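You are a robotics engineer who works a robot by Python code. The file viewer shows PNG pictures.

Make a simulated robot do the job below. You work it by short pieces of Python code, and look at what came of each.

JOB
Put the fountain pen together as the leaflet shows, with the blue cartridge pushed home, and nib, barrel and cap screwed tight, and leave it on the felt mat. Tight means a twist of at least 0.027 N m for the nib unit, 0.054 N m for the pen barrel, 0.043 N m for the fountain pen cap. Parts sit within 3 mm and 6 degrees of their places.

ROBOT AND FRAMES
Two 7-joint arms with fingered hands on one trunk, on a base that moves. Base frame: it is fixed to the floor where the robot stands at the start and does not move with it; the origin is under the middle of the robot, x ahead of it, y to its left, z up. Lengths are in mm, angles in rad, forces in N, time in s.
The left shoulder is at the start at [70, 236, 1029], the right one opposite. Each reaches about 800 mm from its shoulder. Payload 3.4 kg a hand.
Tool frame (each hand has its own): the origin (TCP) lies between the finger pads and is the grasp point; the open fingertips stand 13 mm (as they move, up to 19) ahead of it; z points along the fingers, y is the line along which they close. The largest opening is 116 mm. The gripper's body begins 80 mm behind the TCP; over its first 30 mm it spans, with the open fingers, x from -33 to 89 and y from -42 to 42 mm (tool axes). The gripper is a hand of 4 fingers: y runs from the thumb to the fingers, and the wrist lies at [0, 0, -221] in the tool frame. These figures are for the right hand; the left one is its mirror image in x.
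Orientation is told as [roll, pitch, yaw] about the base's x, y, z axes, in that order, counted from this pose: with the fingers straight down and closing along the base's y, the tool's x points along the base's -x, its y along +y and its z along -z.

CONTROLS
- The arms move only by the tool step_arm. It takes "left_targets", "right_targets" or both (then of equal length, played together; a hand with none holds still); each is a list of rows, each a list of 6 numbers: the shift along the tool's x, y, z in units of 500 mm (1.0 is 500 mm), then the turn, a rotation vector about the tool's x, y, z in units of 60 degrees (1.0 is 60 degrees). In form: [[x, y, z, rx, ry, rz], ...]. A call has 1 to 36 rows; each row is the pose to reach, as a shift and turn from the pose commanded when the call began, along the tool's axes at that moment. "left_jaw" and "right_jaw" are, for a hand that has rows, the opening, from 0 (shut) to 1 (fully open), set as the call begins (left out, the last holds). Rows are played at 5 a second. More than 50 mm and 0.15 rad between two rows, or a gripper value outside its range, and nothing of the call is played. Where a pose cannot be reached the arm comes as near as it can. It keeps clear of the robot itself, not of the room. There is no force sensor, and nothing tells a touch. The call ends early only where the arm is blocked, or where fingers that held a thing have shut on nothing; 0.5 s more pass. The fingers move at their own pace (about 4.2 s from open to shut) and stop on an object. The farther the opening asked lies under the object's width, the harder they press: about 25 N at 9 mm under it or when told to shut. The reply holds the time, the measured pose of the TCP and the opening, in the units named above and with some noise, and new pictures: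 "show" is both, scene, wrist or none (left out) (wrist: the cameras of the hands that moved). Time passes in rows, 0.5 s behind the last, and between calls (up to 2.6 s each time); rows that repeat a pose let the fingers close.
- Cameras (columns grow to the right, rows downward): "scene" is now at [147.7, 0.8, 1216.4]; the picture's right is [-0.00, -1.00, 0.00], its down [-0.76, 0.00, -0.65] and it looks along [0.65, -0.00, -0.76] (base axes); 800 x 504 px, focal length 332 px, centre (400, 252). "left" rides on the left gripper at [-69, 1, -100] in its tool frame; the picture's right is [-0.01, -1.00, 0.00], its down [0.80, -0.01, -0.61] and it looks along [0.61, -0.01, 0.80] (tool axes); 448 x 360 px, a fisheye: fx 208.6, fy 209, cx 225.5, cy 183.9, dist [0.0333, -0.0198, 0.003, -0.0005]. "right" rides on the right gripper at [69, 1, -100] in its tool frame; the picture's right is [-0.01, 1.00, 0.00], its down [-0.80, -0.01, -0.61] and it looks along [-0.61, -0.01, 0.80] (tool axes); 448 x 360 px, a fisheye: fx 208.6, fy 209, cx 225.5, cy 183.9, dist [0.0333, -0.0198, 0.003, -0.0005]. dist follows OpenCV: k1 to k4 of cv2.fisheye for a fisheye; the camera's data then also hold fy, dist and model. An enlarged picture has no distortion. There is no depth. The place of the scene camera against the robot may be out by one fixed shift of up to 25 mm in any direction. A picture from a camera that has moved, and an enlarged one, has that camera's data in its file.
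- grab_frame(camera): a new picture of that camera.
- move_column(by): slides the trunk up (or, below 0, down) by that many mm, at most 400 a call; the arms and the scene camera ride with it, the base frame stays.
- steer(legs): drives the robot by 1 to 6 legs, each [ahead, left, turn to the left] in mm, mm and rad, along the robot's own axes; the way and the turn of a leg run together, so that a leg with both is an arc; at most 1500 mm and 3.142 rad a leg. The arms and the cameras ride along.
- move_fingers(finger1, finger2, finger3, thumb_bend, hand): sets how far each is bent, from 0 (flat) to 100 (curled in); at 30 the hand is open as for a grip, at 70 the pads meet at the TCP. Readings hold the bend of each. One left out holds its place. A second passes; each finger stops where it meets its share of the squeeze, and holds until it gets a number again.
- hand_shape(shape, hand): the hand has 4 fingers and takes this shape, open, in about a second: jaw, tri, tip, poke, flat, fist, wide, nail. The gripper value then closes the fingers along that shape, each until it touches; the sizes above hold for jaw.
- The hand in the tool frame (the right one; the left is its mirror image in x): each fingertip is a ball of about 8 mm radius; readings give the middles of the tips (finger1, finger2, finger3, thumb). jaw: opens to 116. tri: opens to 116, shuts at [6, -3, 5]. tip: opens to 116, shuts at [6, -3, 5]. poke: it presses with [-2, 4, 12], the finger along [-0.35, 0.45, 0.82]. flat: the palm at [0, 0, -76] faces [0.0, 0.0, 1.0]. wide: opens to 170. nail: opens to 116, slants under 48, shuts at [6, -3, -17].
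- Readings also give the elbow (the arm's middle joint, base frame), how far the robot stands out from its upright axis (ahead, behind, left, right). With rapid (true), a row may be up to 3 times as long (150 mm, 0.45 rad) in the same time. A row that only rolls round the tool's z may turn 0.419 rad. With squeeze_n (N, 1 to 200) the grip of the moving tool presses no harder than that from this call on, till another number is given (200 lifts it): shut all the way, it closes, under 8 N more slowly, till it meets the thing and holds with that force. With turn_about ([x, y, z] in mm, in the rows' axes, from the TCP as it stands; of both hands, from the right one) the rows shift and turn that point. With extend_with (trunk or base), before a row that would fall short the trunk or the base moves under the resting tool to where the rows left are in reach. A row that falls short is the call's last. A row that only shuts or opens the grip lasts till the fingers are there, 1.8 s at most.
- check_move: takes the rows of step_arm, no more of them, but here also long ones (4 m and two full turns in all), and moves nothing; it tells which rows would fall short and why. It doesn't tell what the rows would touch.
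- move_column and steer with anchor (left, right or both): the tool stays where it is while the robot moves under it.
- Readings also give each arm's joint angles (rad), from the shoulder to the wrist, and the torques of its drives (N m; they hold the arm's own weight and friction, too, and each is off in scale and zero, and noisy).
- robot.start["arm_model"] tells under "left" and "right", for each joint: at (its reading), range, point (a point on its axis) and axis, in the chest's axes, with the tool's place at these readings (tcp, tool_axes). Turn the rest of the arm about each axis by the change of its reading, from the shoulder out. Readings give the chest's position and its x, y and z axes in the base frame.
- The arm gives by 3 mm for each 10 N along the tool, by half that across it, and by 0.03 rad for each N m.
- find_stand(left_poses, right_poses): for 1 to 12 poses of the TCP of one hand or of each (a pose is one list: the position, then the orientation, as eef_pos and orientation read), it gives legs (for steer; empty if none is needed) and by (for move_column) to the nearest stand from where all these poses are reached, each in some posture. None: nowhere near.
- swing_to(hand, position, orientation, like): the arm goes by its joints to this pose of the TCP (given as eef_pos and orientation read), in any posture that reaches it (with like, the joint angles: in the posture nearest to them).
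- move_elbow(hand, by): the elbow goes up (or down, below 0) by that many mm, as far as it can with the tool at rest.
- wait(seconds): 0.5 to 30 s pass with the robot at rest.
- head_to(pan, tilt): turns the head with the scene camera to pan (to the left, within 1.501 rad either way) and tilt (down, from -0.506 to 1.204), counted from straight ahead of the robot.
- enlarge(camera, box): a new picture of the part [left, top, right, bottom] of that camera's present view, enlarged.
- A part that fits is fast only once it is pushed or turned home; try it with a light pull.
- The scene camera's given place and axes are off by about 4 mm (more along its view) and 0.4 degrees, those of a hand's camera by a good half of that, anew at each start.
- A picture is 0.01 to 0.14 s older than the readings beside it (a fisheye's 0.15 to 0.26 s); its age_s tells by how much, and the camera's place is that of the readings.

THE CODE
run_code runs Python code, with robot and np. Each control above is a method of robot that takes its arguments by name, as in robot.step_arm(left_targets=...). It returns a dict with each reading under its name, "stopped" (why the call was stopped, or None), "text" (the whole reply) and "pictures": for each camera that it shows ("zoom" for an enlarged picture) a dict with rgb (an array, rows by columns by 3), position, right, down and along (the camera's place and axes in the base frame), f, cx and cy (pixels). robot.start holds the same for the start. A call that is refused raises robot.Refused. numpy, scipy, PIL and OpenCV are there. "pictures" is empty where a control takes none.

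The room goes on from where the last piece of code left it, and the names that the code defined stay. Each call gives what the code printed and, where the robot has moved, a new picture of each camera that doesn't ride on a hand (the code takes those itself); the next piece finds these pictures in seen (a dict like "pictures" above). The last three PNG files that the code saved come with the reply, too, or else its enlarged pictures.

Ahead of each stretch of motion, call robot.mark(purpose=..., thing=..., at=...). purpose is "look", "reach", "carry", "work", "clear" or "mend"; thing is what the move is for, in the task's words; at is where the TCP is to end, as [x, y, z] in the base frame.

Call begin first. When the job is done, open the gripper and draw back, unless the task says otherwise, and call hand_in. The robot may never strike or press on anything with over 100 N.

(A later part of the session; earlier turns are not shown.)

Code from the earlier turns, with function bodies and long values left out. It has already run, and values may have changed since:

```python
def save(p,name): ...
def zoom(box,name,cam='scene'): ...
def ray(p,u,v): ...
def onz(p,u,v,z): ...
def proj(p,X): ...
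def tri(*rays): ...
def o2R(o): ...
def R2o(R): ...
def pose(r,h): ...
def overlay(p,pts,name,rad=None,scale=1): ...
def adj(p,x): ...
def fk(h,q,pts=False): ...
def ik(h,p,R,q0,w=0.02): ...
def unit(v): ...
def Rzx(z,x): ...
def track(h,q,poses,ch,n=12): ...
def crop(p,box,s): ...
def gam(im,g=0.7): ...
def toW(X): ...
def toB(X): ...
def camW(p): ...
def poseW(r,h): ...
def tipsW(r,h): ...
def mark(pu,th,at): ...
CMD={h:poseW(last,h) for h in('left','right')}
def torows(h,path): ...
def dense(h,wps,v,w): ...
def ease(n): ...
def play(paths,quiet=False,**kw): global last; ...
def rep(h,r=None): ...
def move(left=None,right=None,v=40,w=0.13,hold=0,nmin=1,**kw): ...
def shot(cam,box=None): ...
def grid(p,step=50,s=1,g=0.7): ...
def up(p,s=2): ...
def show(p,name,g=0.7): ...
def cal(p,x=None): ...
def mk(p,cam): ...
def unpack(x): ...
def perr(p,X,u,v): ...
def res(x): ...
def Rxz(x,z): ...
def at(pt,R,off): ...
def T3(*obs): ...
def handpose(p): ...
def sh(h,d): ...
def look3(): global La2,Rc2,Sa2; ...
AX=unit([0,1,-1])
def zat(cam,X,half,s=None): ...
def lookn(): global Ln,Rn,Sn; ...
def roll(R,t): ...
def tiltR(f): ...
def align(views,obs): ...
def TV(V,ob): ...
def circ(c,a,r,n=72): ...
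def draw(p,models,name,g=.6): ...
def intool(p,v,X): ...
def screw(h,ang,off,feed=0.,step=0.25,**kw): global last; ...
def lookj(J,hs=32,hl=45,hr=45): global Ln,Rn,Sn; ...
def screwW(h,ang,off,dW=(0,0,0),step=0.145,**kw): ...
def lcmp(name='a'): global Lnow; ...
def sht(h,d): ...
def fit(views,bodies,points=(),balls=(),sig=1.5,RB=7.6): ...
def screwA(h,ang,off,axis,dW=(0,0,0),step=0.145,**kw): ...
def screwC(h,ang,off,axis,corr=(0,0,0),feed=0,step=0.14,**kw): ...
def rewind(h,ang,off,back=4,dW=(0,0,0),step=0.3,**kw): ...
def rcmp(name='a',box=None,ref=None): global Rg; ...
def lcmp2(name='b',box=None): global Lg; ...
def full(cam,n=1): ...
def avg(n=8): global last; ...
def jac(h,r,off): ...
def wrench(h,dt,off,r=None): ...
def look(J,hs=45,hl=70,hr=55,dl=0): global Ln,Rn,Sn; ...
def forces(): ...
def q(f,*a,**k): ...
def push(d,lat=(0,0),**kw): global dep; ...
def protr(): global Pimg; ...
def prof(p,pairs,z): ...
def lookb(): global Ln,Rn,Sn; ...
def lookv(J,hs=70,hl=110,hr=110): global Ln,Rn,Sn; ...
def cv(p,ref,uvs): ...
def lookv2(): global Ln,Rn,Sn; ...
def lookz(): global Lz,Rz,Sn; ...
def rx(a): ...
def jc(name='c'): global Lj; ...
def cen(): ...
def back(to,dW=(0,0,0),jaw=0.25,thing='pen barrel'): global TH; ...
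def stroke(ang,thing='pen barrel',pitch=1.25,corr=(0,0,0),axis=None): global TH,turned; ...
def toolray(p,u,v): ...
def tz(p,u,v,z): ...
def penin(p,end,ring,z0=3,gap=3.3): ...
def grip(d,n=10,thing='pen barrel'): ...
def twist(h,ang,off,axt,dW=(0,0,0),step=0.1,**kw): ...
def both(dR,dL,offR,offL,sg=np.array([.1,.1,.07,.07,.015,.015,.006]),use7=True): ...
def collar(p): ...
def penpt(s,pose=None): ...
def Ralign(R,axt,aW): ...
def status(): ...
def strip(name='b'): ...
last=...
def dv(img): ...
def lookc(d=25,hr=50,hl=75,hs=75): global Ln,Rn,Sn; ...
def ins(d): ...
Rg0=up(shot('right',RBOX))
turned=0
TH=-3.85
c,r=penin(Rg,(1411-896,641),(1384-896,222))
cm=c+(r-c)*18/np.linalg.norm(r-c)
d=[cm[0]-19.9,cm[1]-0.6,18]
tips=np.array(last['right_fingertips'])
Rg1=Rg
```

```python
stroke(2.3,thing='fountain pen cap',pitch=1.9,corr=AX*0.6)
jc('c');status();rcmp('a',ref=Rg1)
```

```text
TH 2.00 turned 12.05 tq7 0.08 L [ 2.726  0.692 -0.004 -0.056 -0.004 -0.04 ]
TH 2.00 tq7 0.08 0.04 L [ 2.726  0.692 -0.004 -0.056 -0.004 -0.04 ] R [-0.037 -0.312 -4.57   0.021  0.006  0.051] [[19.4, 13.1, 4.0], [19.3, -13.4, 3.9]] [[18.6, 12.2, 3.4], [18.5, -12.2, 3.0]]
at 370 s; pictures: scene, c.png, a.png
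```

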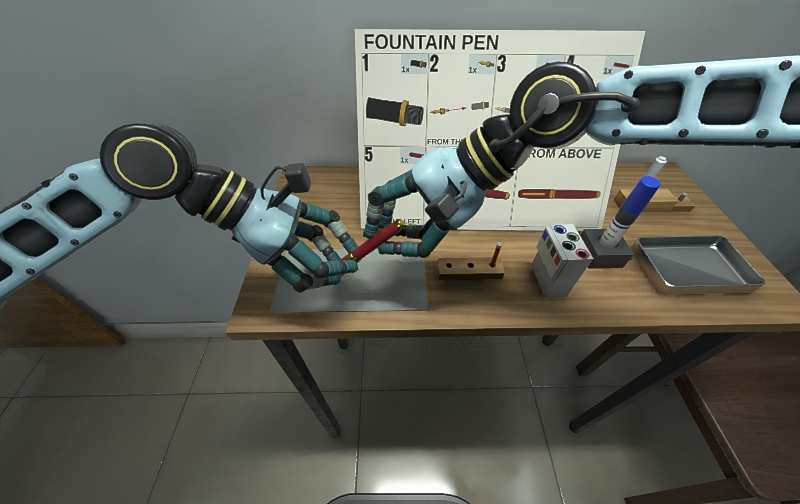

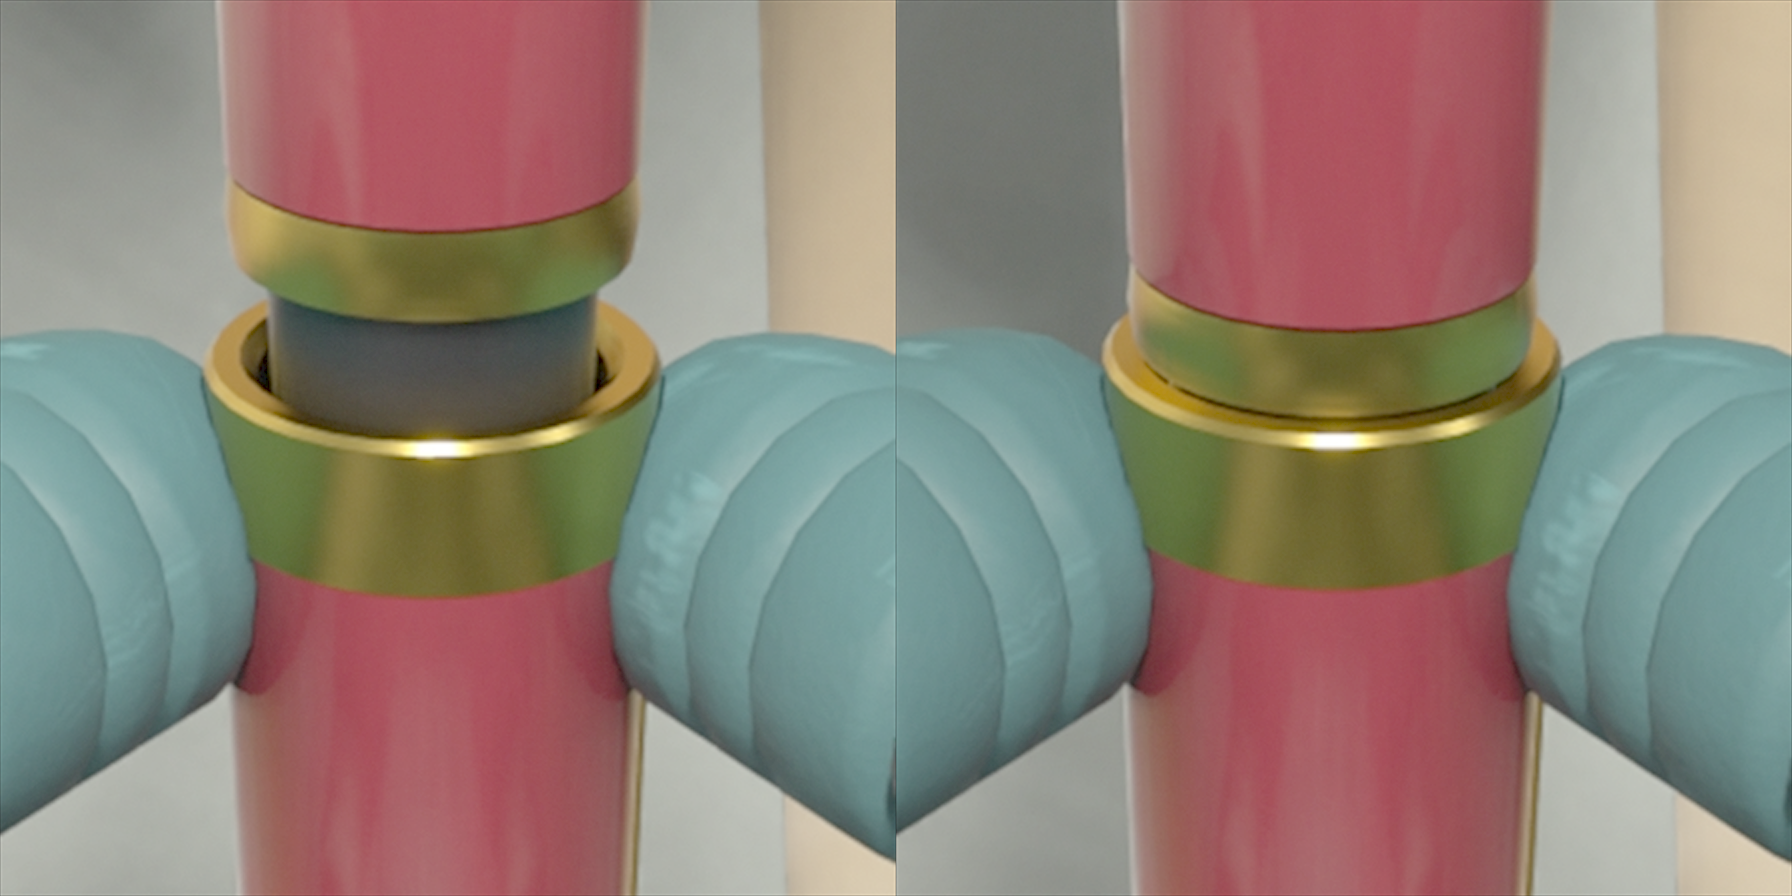

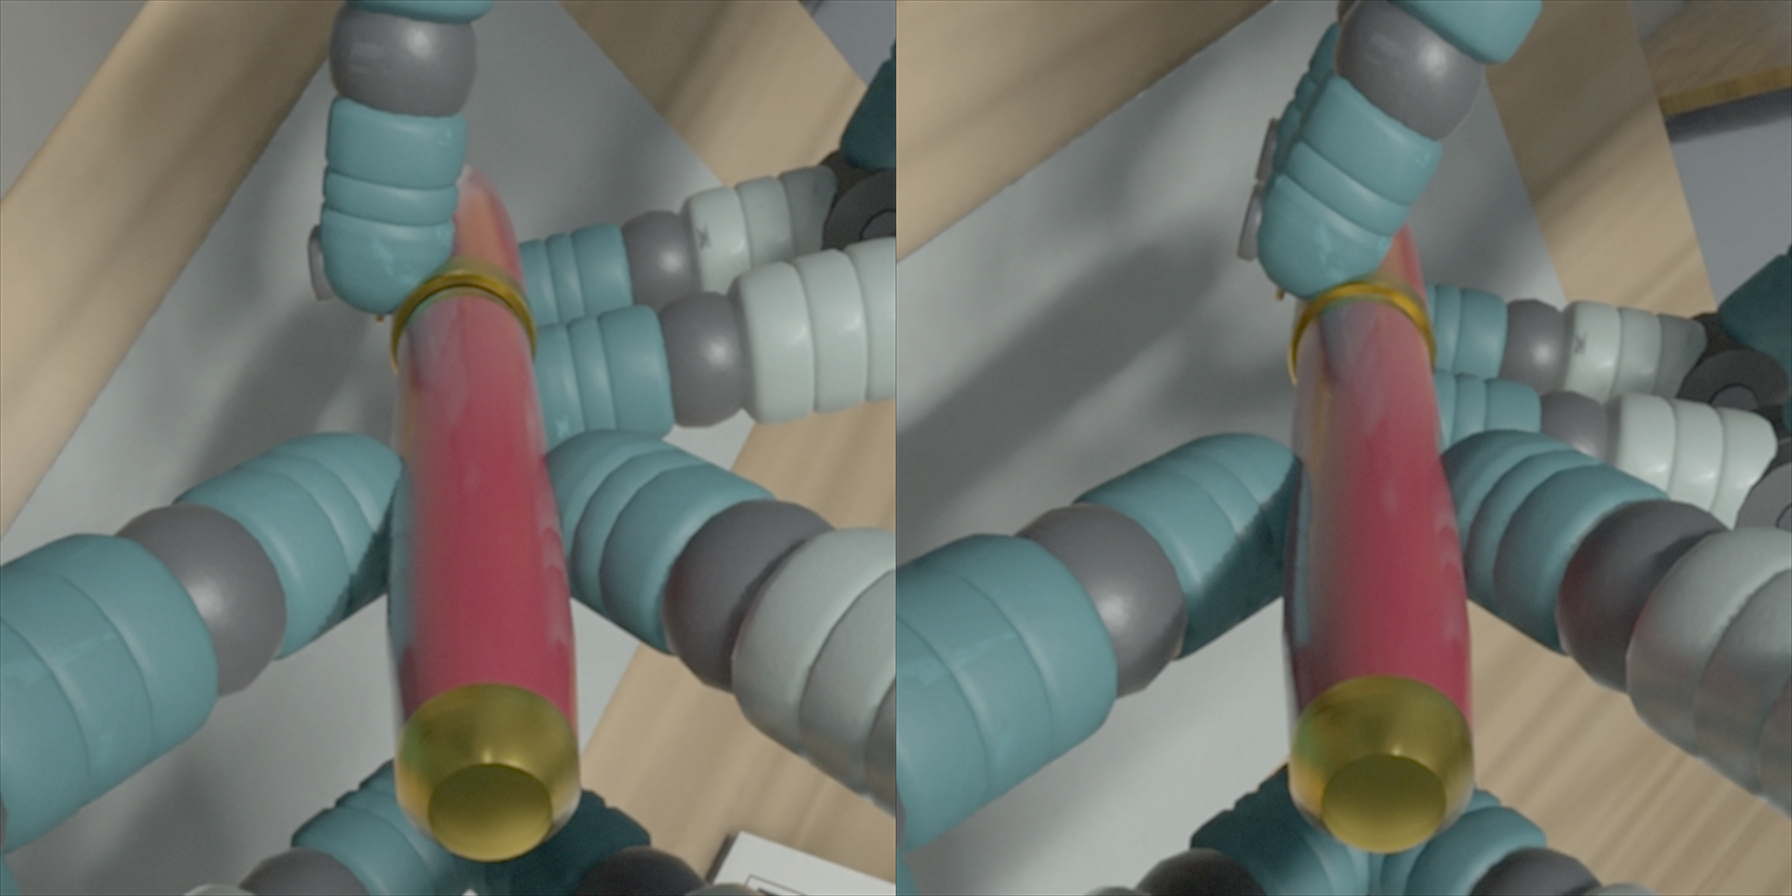

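```python
back(-1.0,thing='fountain pen cap')
rcmp('a',ref=Rg1);jc('c');print(last['left_fingertips'],forces())
```

```text
["right joints allow a turn about the tool's z of: [4.014, -3.142]"]
right p [392.2  33.1 916.6] err [-1.4  0.4 -0.6] [-0.004  0.004  0.001] gap 28.3 bend [60.0, 60.0, 60.0, 61.0] 
  tips [[18.5, 23.5, 3.8], [-18.6, 23.2, 3.8], [-19.0, -22.8, 4.7], [19.3, -21.7, 4.9]] 
  q [1.689, 0.784, -1.548, 2.065, -1.187, 0.88, 0.199] tq [9.25, -0.3, 6.75, -0.33, 0.17, -0.42, 0.01] chest z 1028.4
[[-19.4, 12.7, 3.9], [18.5, 13.5, 4.1], [19.3, -13.4, 3.9], [-17.4, -13.9, 4.1]] (array([-0.054, -0.144, -0.354, -0.051,  0.005, -0.025]), array([ 0.873, -0.241, -0.348, -0.015, -0.007, -0.02 ]))
at 374 s; pictures: scene, a.png, c.png
```

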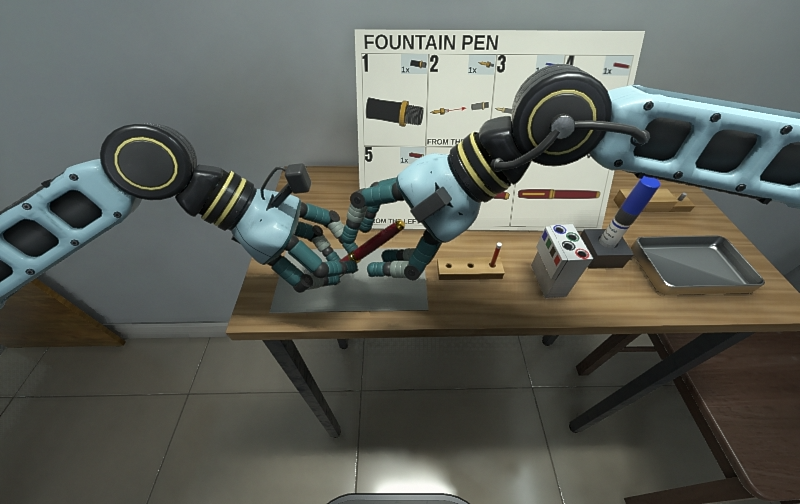

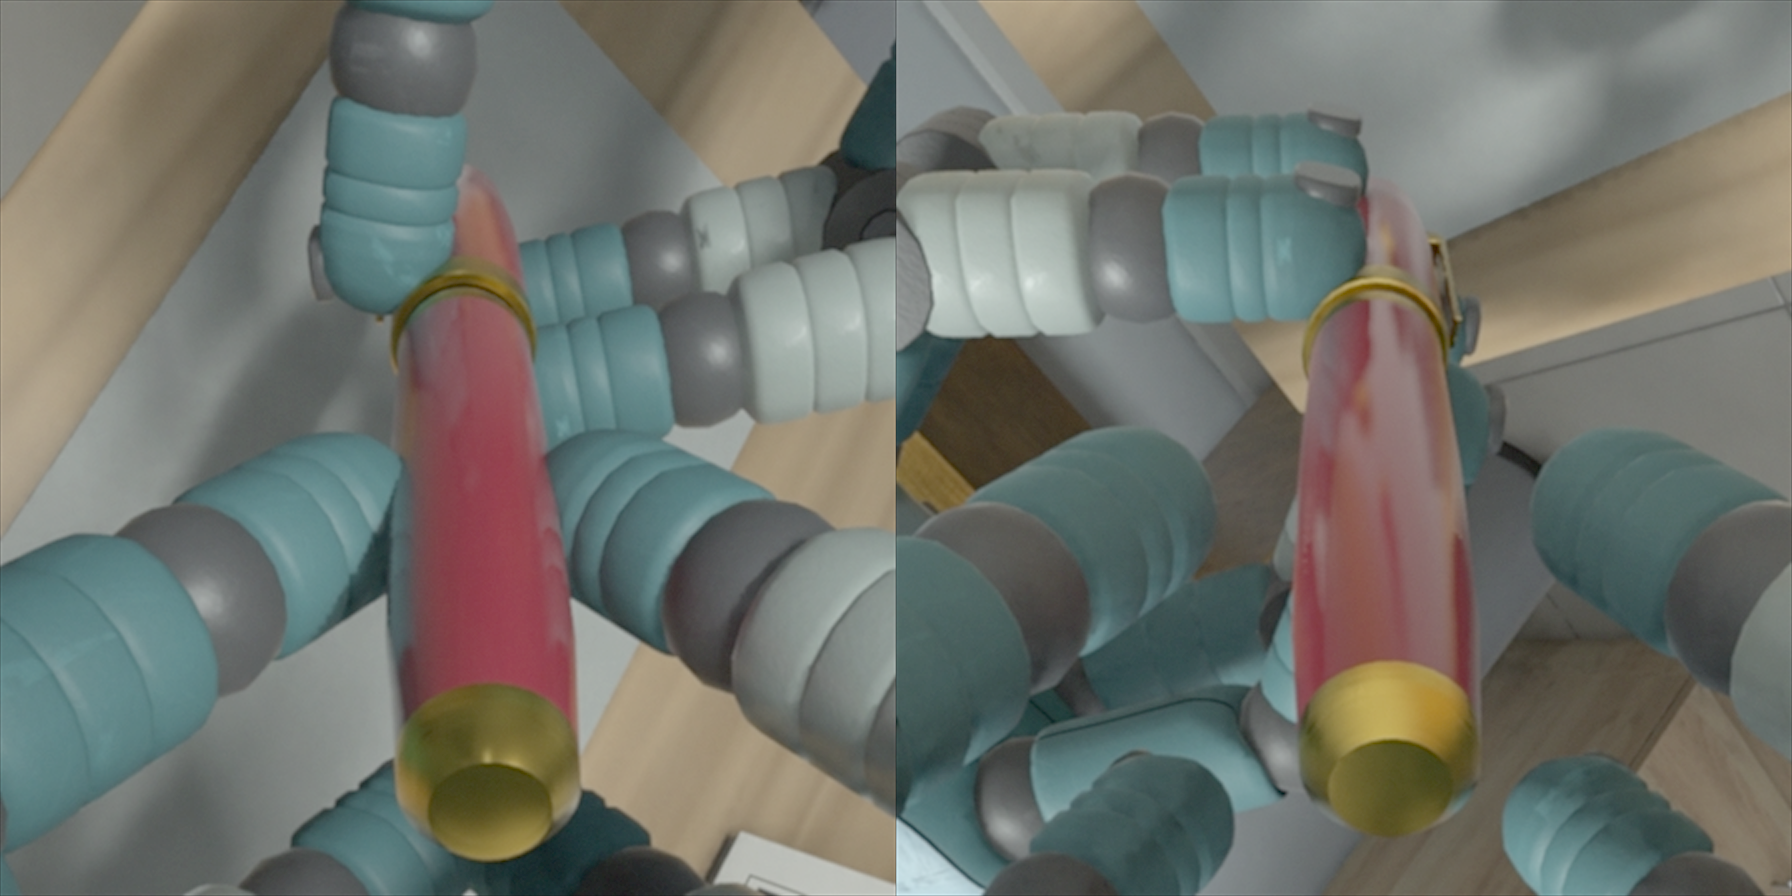

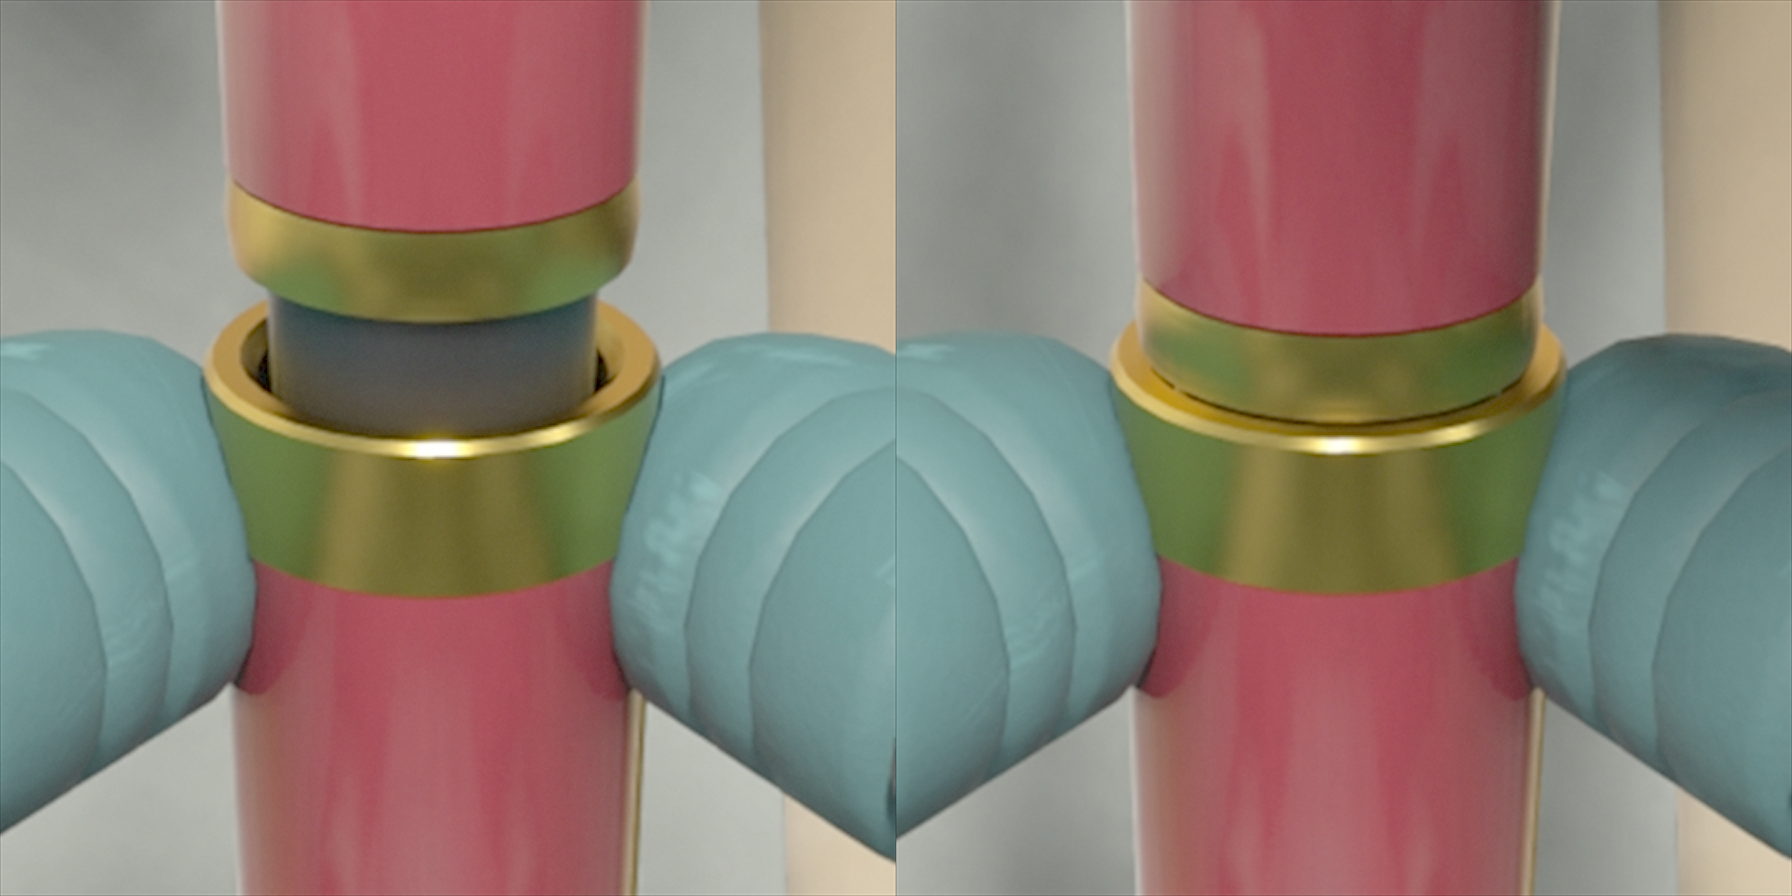

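```python
def pin(p,end,ring,z0,gap):
    c,r=penin(p,end,ring,z0=z0,gap=gap);m=c+(r-c)*(3-c[2])/(r[2]-c[2]);print('at pads',m.round(2));return m
m0=pin(Rg1,(490,805),(466,272),-15,1.3)
m=pin(Rg,(495,781),(483,278),-14.3,-.6)
A_open=avg(4)
grip([m[0]-m0[0],0.3,0],200,thing='fountain pen cap')
q(move,left=[CMD['left']],left_jaw=0,squeeze_n=20)
tips=np.array(last['right_fingertips']);print((tips[0]+tips[3])/2,last['left_fingertips'],forces())
Rg2=Rg;rcmp('a',ref=Rg2);jc('c')
```

```text
end [ 18.3   0.4 -38. ] ring [20.9 -0.5 46.3] pinch [ 19.    0.2 -15. ] axis [ 0.031 -0.01   0.999]
at pads [19.54 -0.03  3.  ]
end [ 19.7   0.7 -37.3] ring [20.5  1.4 45.1] pinch [ 19.9   0.9 -14.3] axis [0.01  0.009 1.   ]
at pads [20.11  1.06  3.  ]
right [ 9.61  -0.055  6.718 -0.128  0.125 -0.458  0.02 ] sd [0.255 0.211 0.04  0.123 0.027 0.025 0.01 ] [0.01 0.03 0.01 0.03]
left [9.365 2.518 5.717 1.05  0.358 0.615 0.037] sd [0.156 0.135 0.031 0.058 0.02  0.015 0.008] [0.04 0.05 0.03 0.03]
[[18.4, 12.5, 3.3], [-19.4, 5.9, 3.5], [-19.5, -4.3, 4.4], [18.3, -11.2, 3.6]] 7.6
[18.75 -0.15  3.25] [[-19.7, 13.7, 3.9], [18.9, 12.4, 3.5], [19.3, -13.4, 3.9], [-19.5, -12.0, 3.8]] (array([ 0.872,  0.372, -0.373, -0.03 , -0.002, -0.044]), array([ 0.65 , -0.431, -1.013, -0.011, -0.001,  0.003]))
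at 378 s; pictures: scene, a.png, c.png
```

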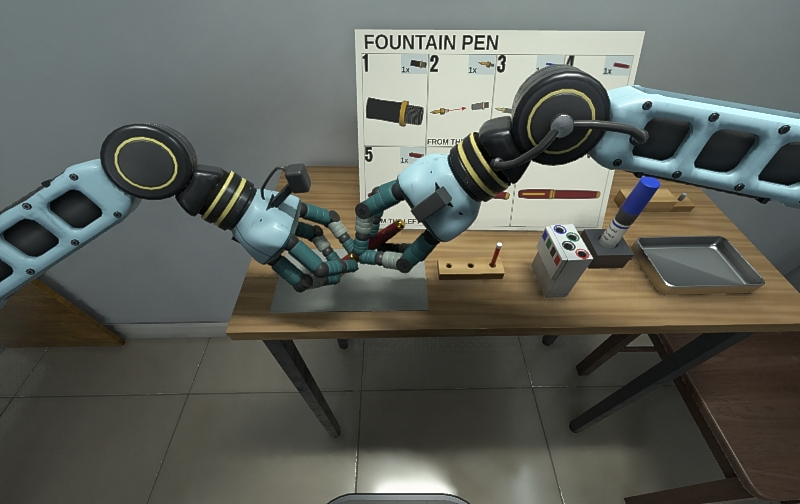

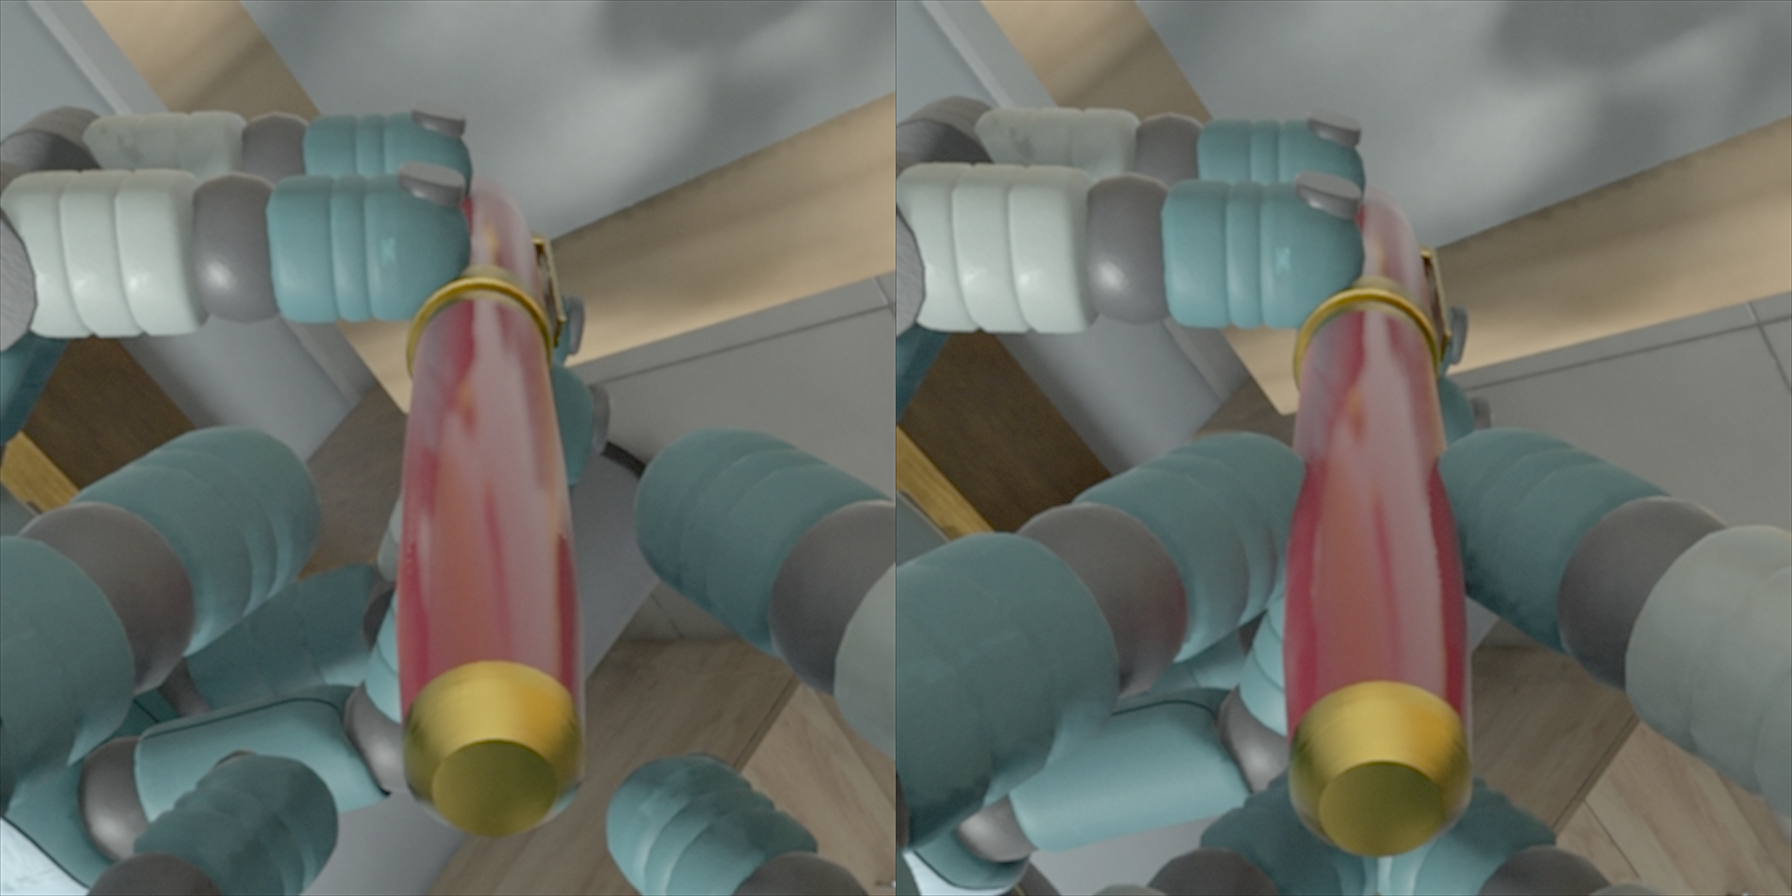

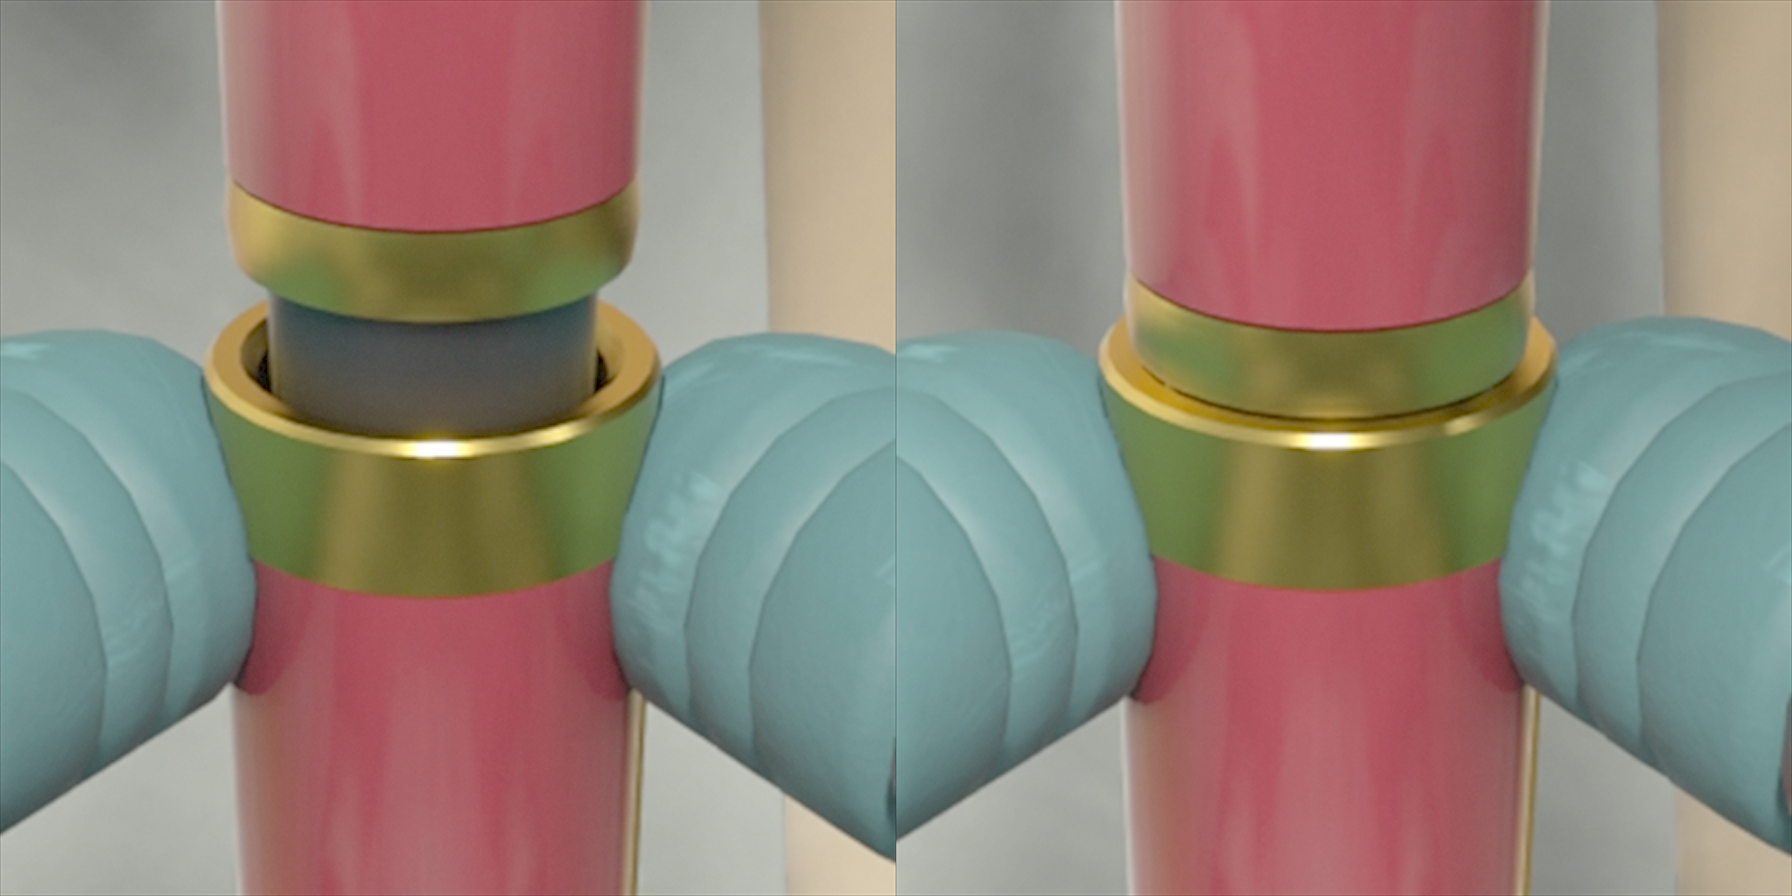

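```python
Rg2=Rg;Lj1=Lj
OFFB=np.array([19.4,0.2,5.])
def ptq(A):
    Rr=CMD['right'][1];Rl=CMD['left'][1];pr=CMD['right'][0]+Rr@OFFB
    Jl=jac('left',last,(pr-CMD['left'][0])@Rl)
    M=np.zeros((6,6));M[:3,:3]=M[3:,3:]=Rl.T@Rr
    sg=np.array([.1,.1,.05,.05,.015,.012,.006]);pr_=np.array([30,30,30,.01,.01,1])
    A_=np.vstack([-Jl.T@M/sg[:,None],np.diag(1/pr_)]);w=np.linalg.lstsq(A_,np.r_[(A['left']-A_open['left'])/sg,np.zeros(6)],rcond=None)[0]
    sd=np.sqrt(np.diag(np.linalg.inv(A_.T@A_)))
    t7=A['right'][6]-(0.028+0.028*np.sin(TH))
    print('wrench from left (right tool axes)',w,'sd',sd,'| tq7 net %.3f'%t7,'-> pen torque %.3f'%(t7-w[1]*OFFB[0]/1000+w[0]*OFFB[1]/1000))
stroke(0.6,thing='fountain pen cap',pitch=1.9)
A1=avg(3);ptq(A1)
rcmp('a',ref=Rg2);jc('c');status()
```

```text
TH -0.40 turned 12.65 tq7 0.0 L [ 1.537 -0.476 -0.484 -0.032 -0.     0.027]
right [10.483  0.323  6.99  -0.417  0.01  -0.507  0.02 ] sd [0.109 0.16  0.156 0.034 0.029 0.029 0.022] [0.   0.05 0.01]
left [8.65  3.283 5.48  1.18  0.263 0.323 0.   ] sd [0.22  0.294 0.116 0.067 0.038 0.053 0.008] [-0.01  0.    0.01]
wrench from left (right tool axes) [ 0.693 -0.706 -1.415  0.016  0.004  0.097] sd [0.182 0.126 0.088 0.009 0.009 0.034] | tq7 net 0.003 -> pen torque 0.017
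TH -0.40 tq7 0.01 0.01 L [ 1.074 -0.54  -0.314 -0.022  0.002  0.01 ] R [ 0.746 -1.203 -1.883 -0.011  0.009 -0.002] [[18.9, 12.4, 3.5], [19.3, -13.4, 3.9]] [[19.2, 13.1, 3.8], [18.6, -13.2, 4.6]]
at 381 s; pictures: scene, a.png, c.png
```

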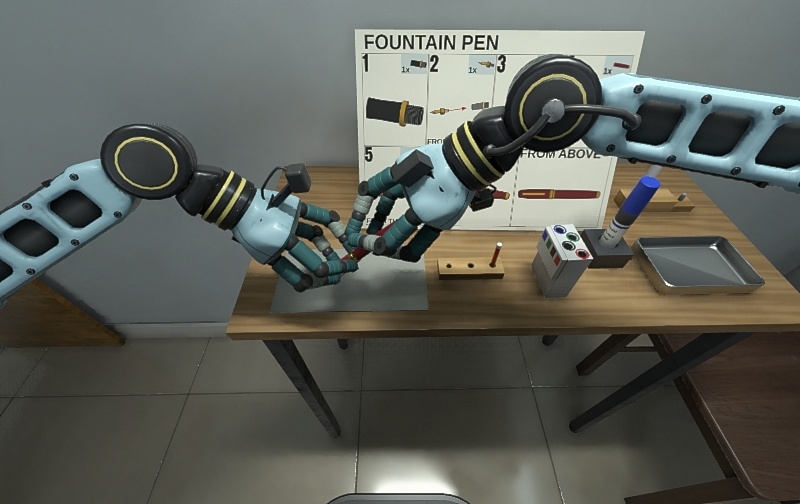

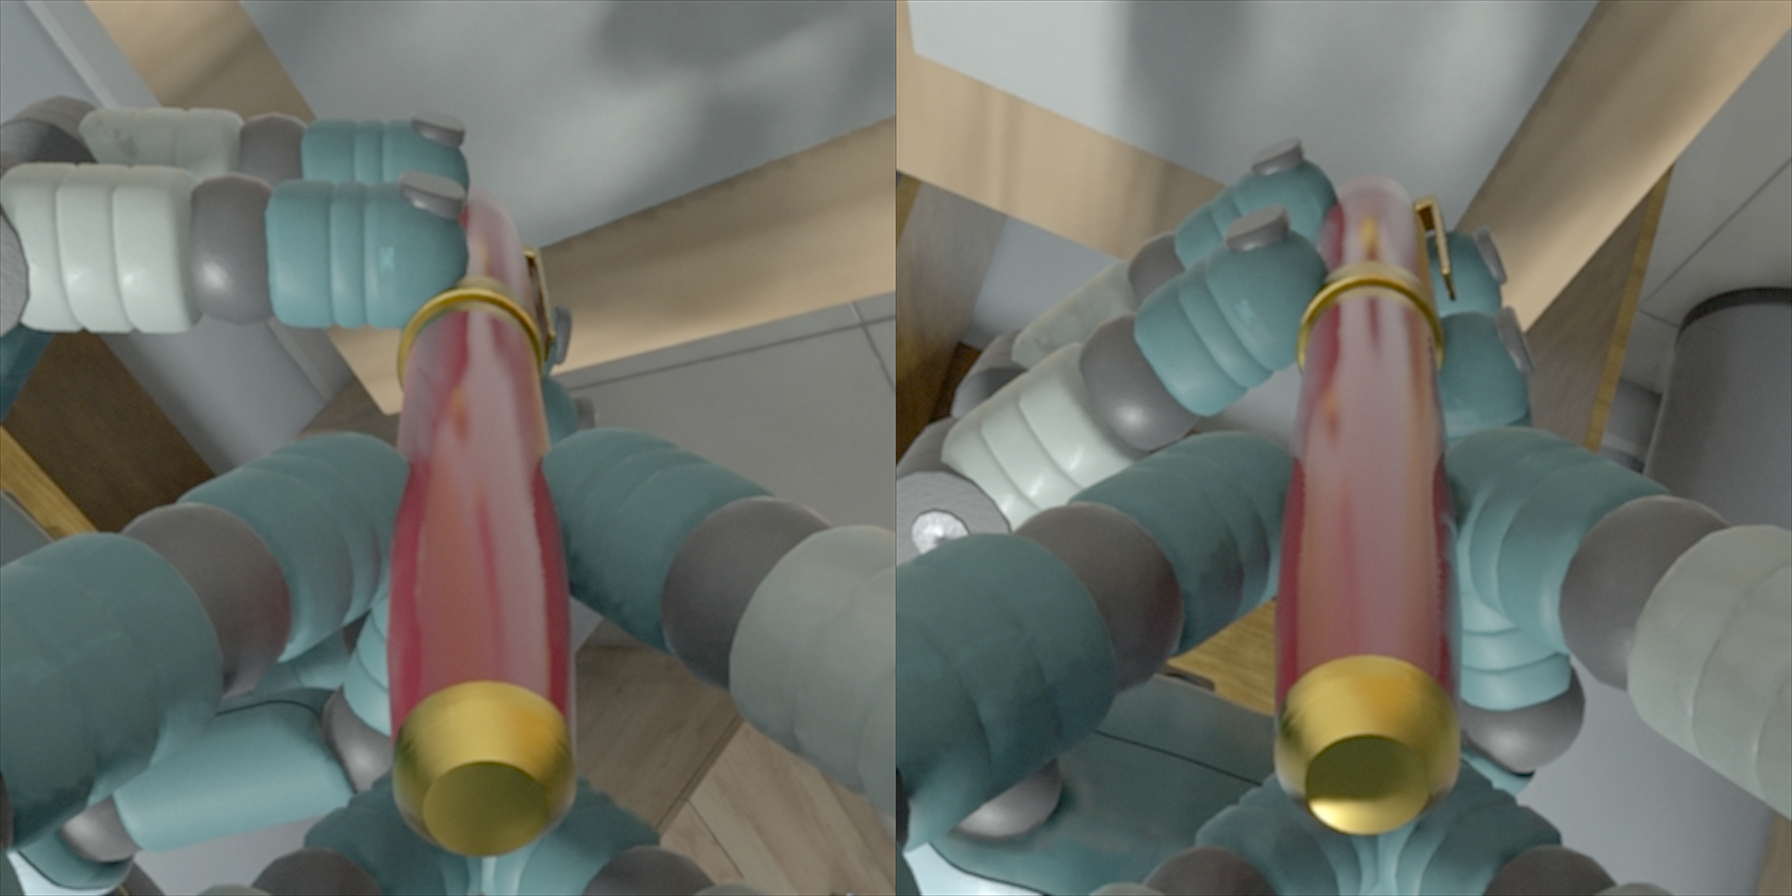

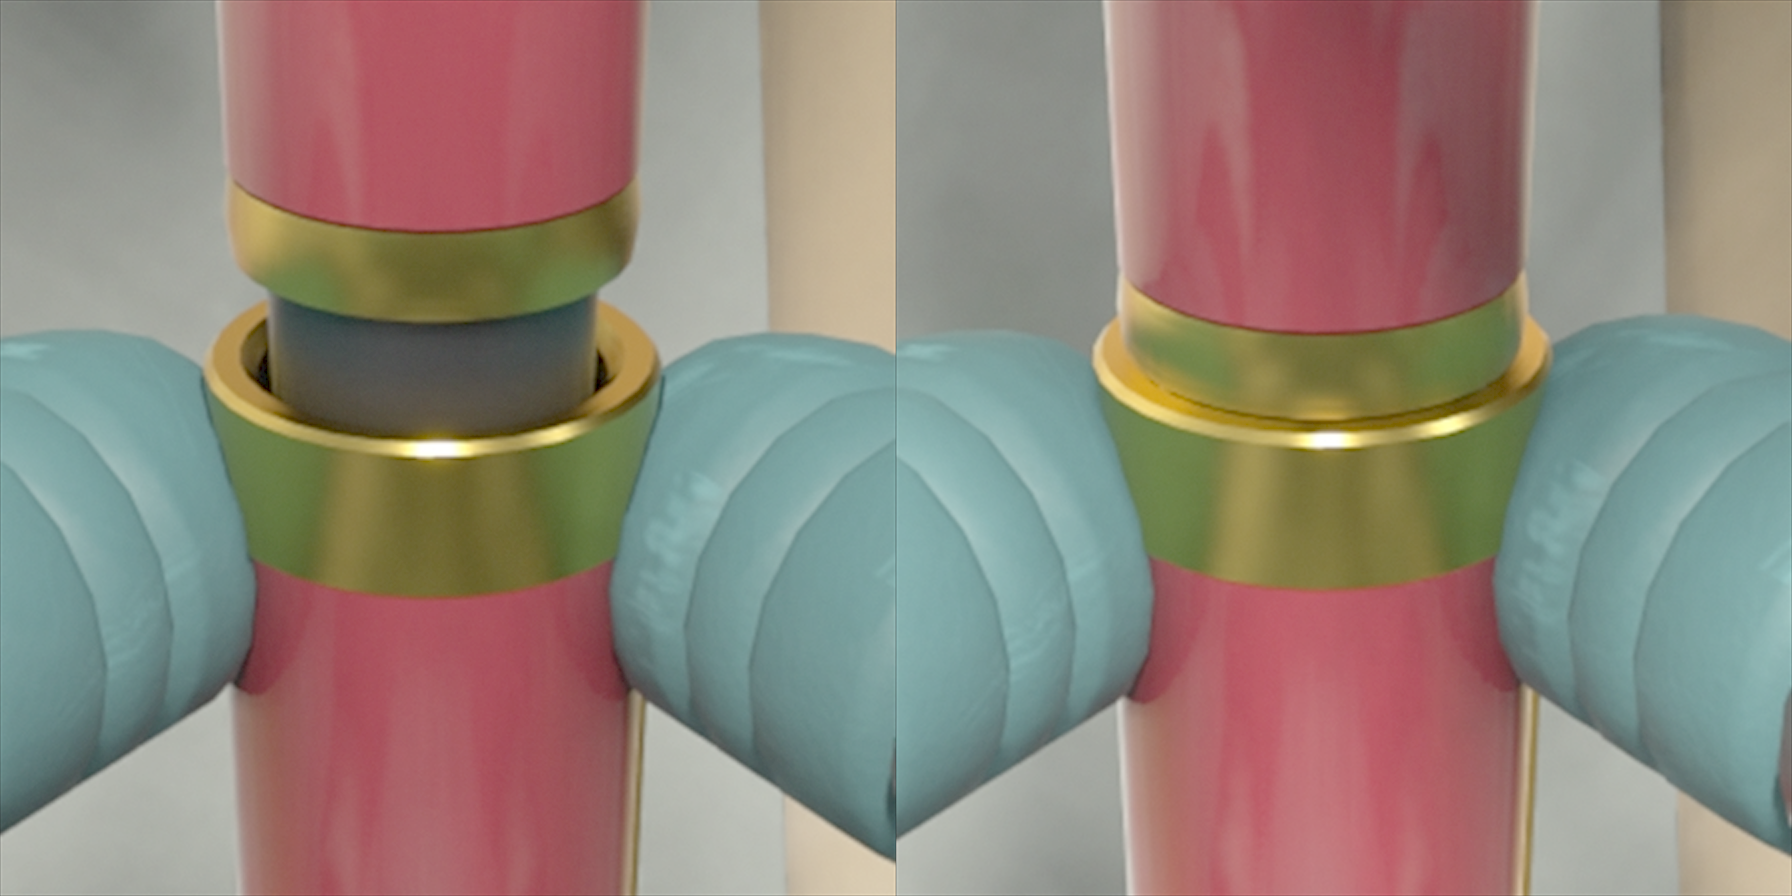

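```python
Rg3=Rg
mark('work','fountain pen cap',at(cen(),roll(CMD['right'][1],.3),OFFB)[0])
twist('right',.3,OFFB,[0,0,1],dW=CMD['right'][1][:,0]*0.8,step=.31,rapid=True);TH+=.3;turned+=.3
A2=avg(4);ptq(A2)
rcmp('a',ref=Rg3);jc('c');status()
```

```text
right [10.227  0.415  7.41  -0.715  0.023 -0.44   0.068] sd [0.563 0.15  0.451 0.225 0.118 0.041 0.024] [0.1  0.04 0.05 0.08]
left [ 8.803  3.105  5.197  0.883  0.12   0.102 -0.   ] sd [0.226 0.246 0.17  0.107 0.024 0.019 0.017] [ 0.03 -0.01 -0.01 -0.01]
wrench from left (right tool axes) [ 0.27  -0.723 -2.449  0.005  0.005  0.049] sd [0.176 0.134 0.088 0.009 0.01  0.034] | tq7 net 0.042 -> pen torque 0.056
TH -0.10 tq7 0.08 -0.01 L [ 2.34  -0.378 -0.053 -0.017  0.003  0.026] R [ 0.349 -1.469 -3.065 -0.01   0.011  0.073] [[18.9, 12.4, 3.5], [19.3, -13.4, 3.9]] [[18.6, 11.8, 3.9], [18.0, -12.1, 2.6]]
at 384 s; pictures: scene, a.png, c.png
```

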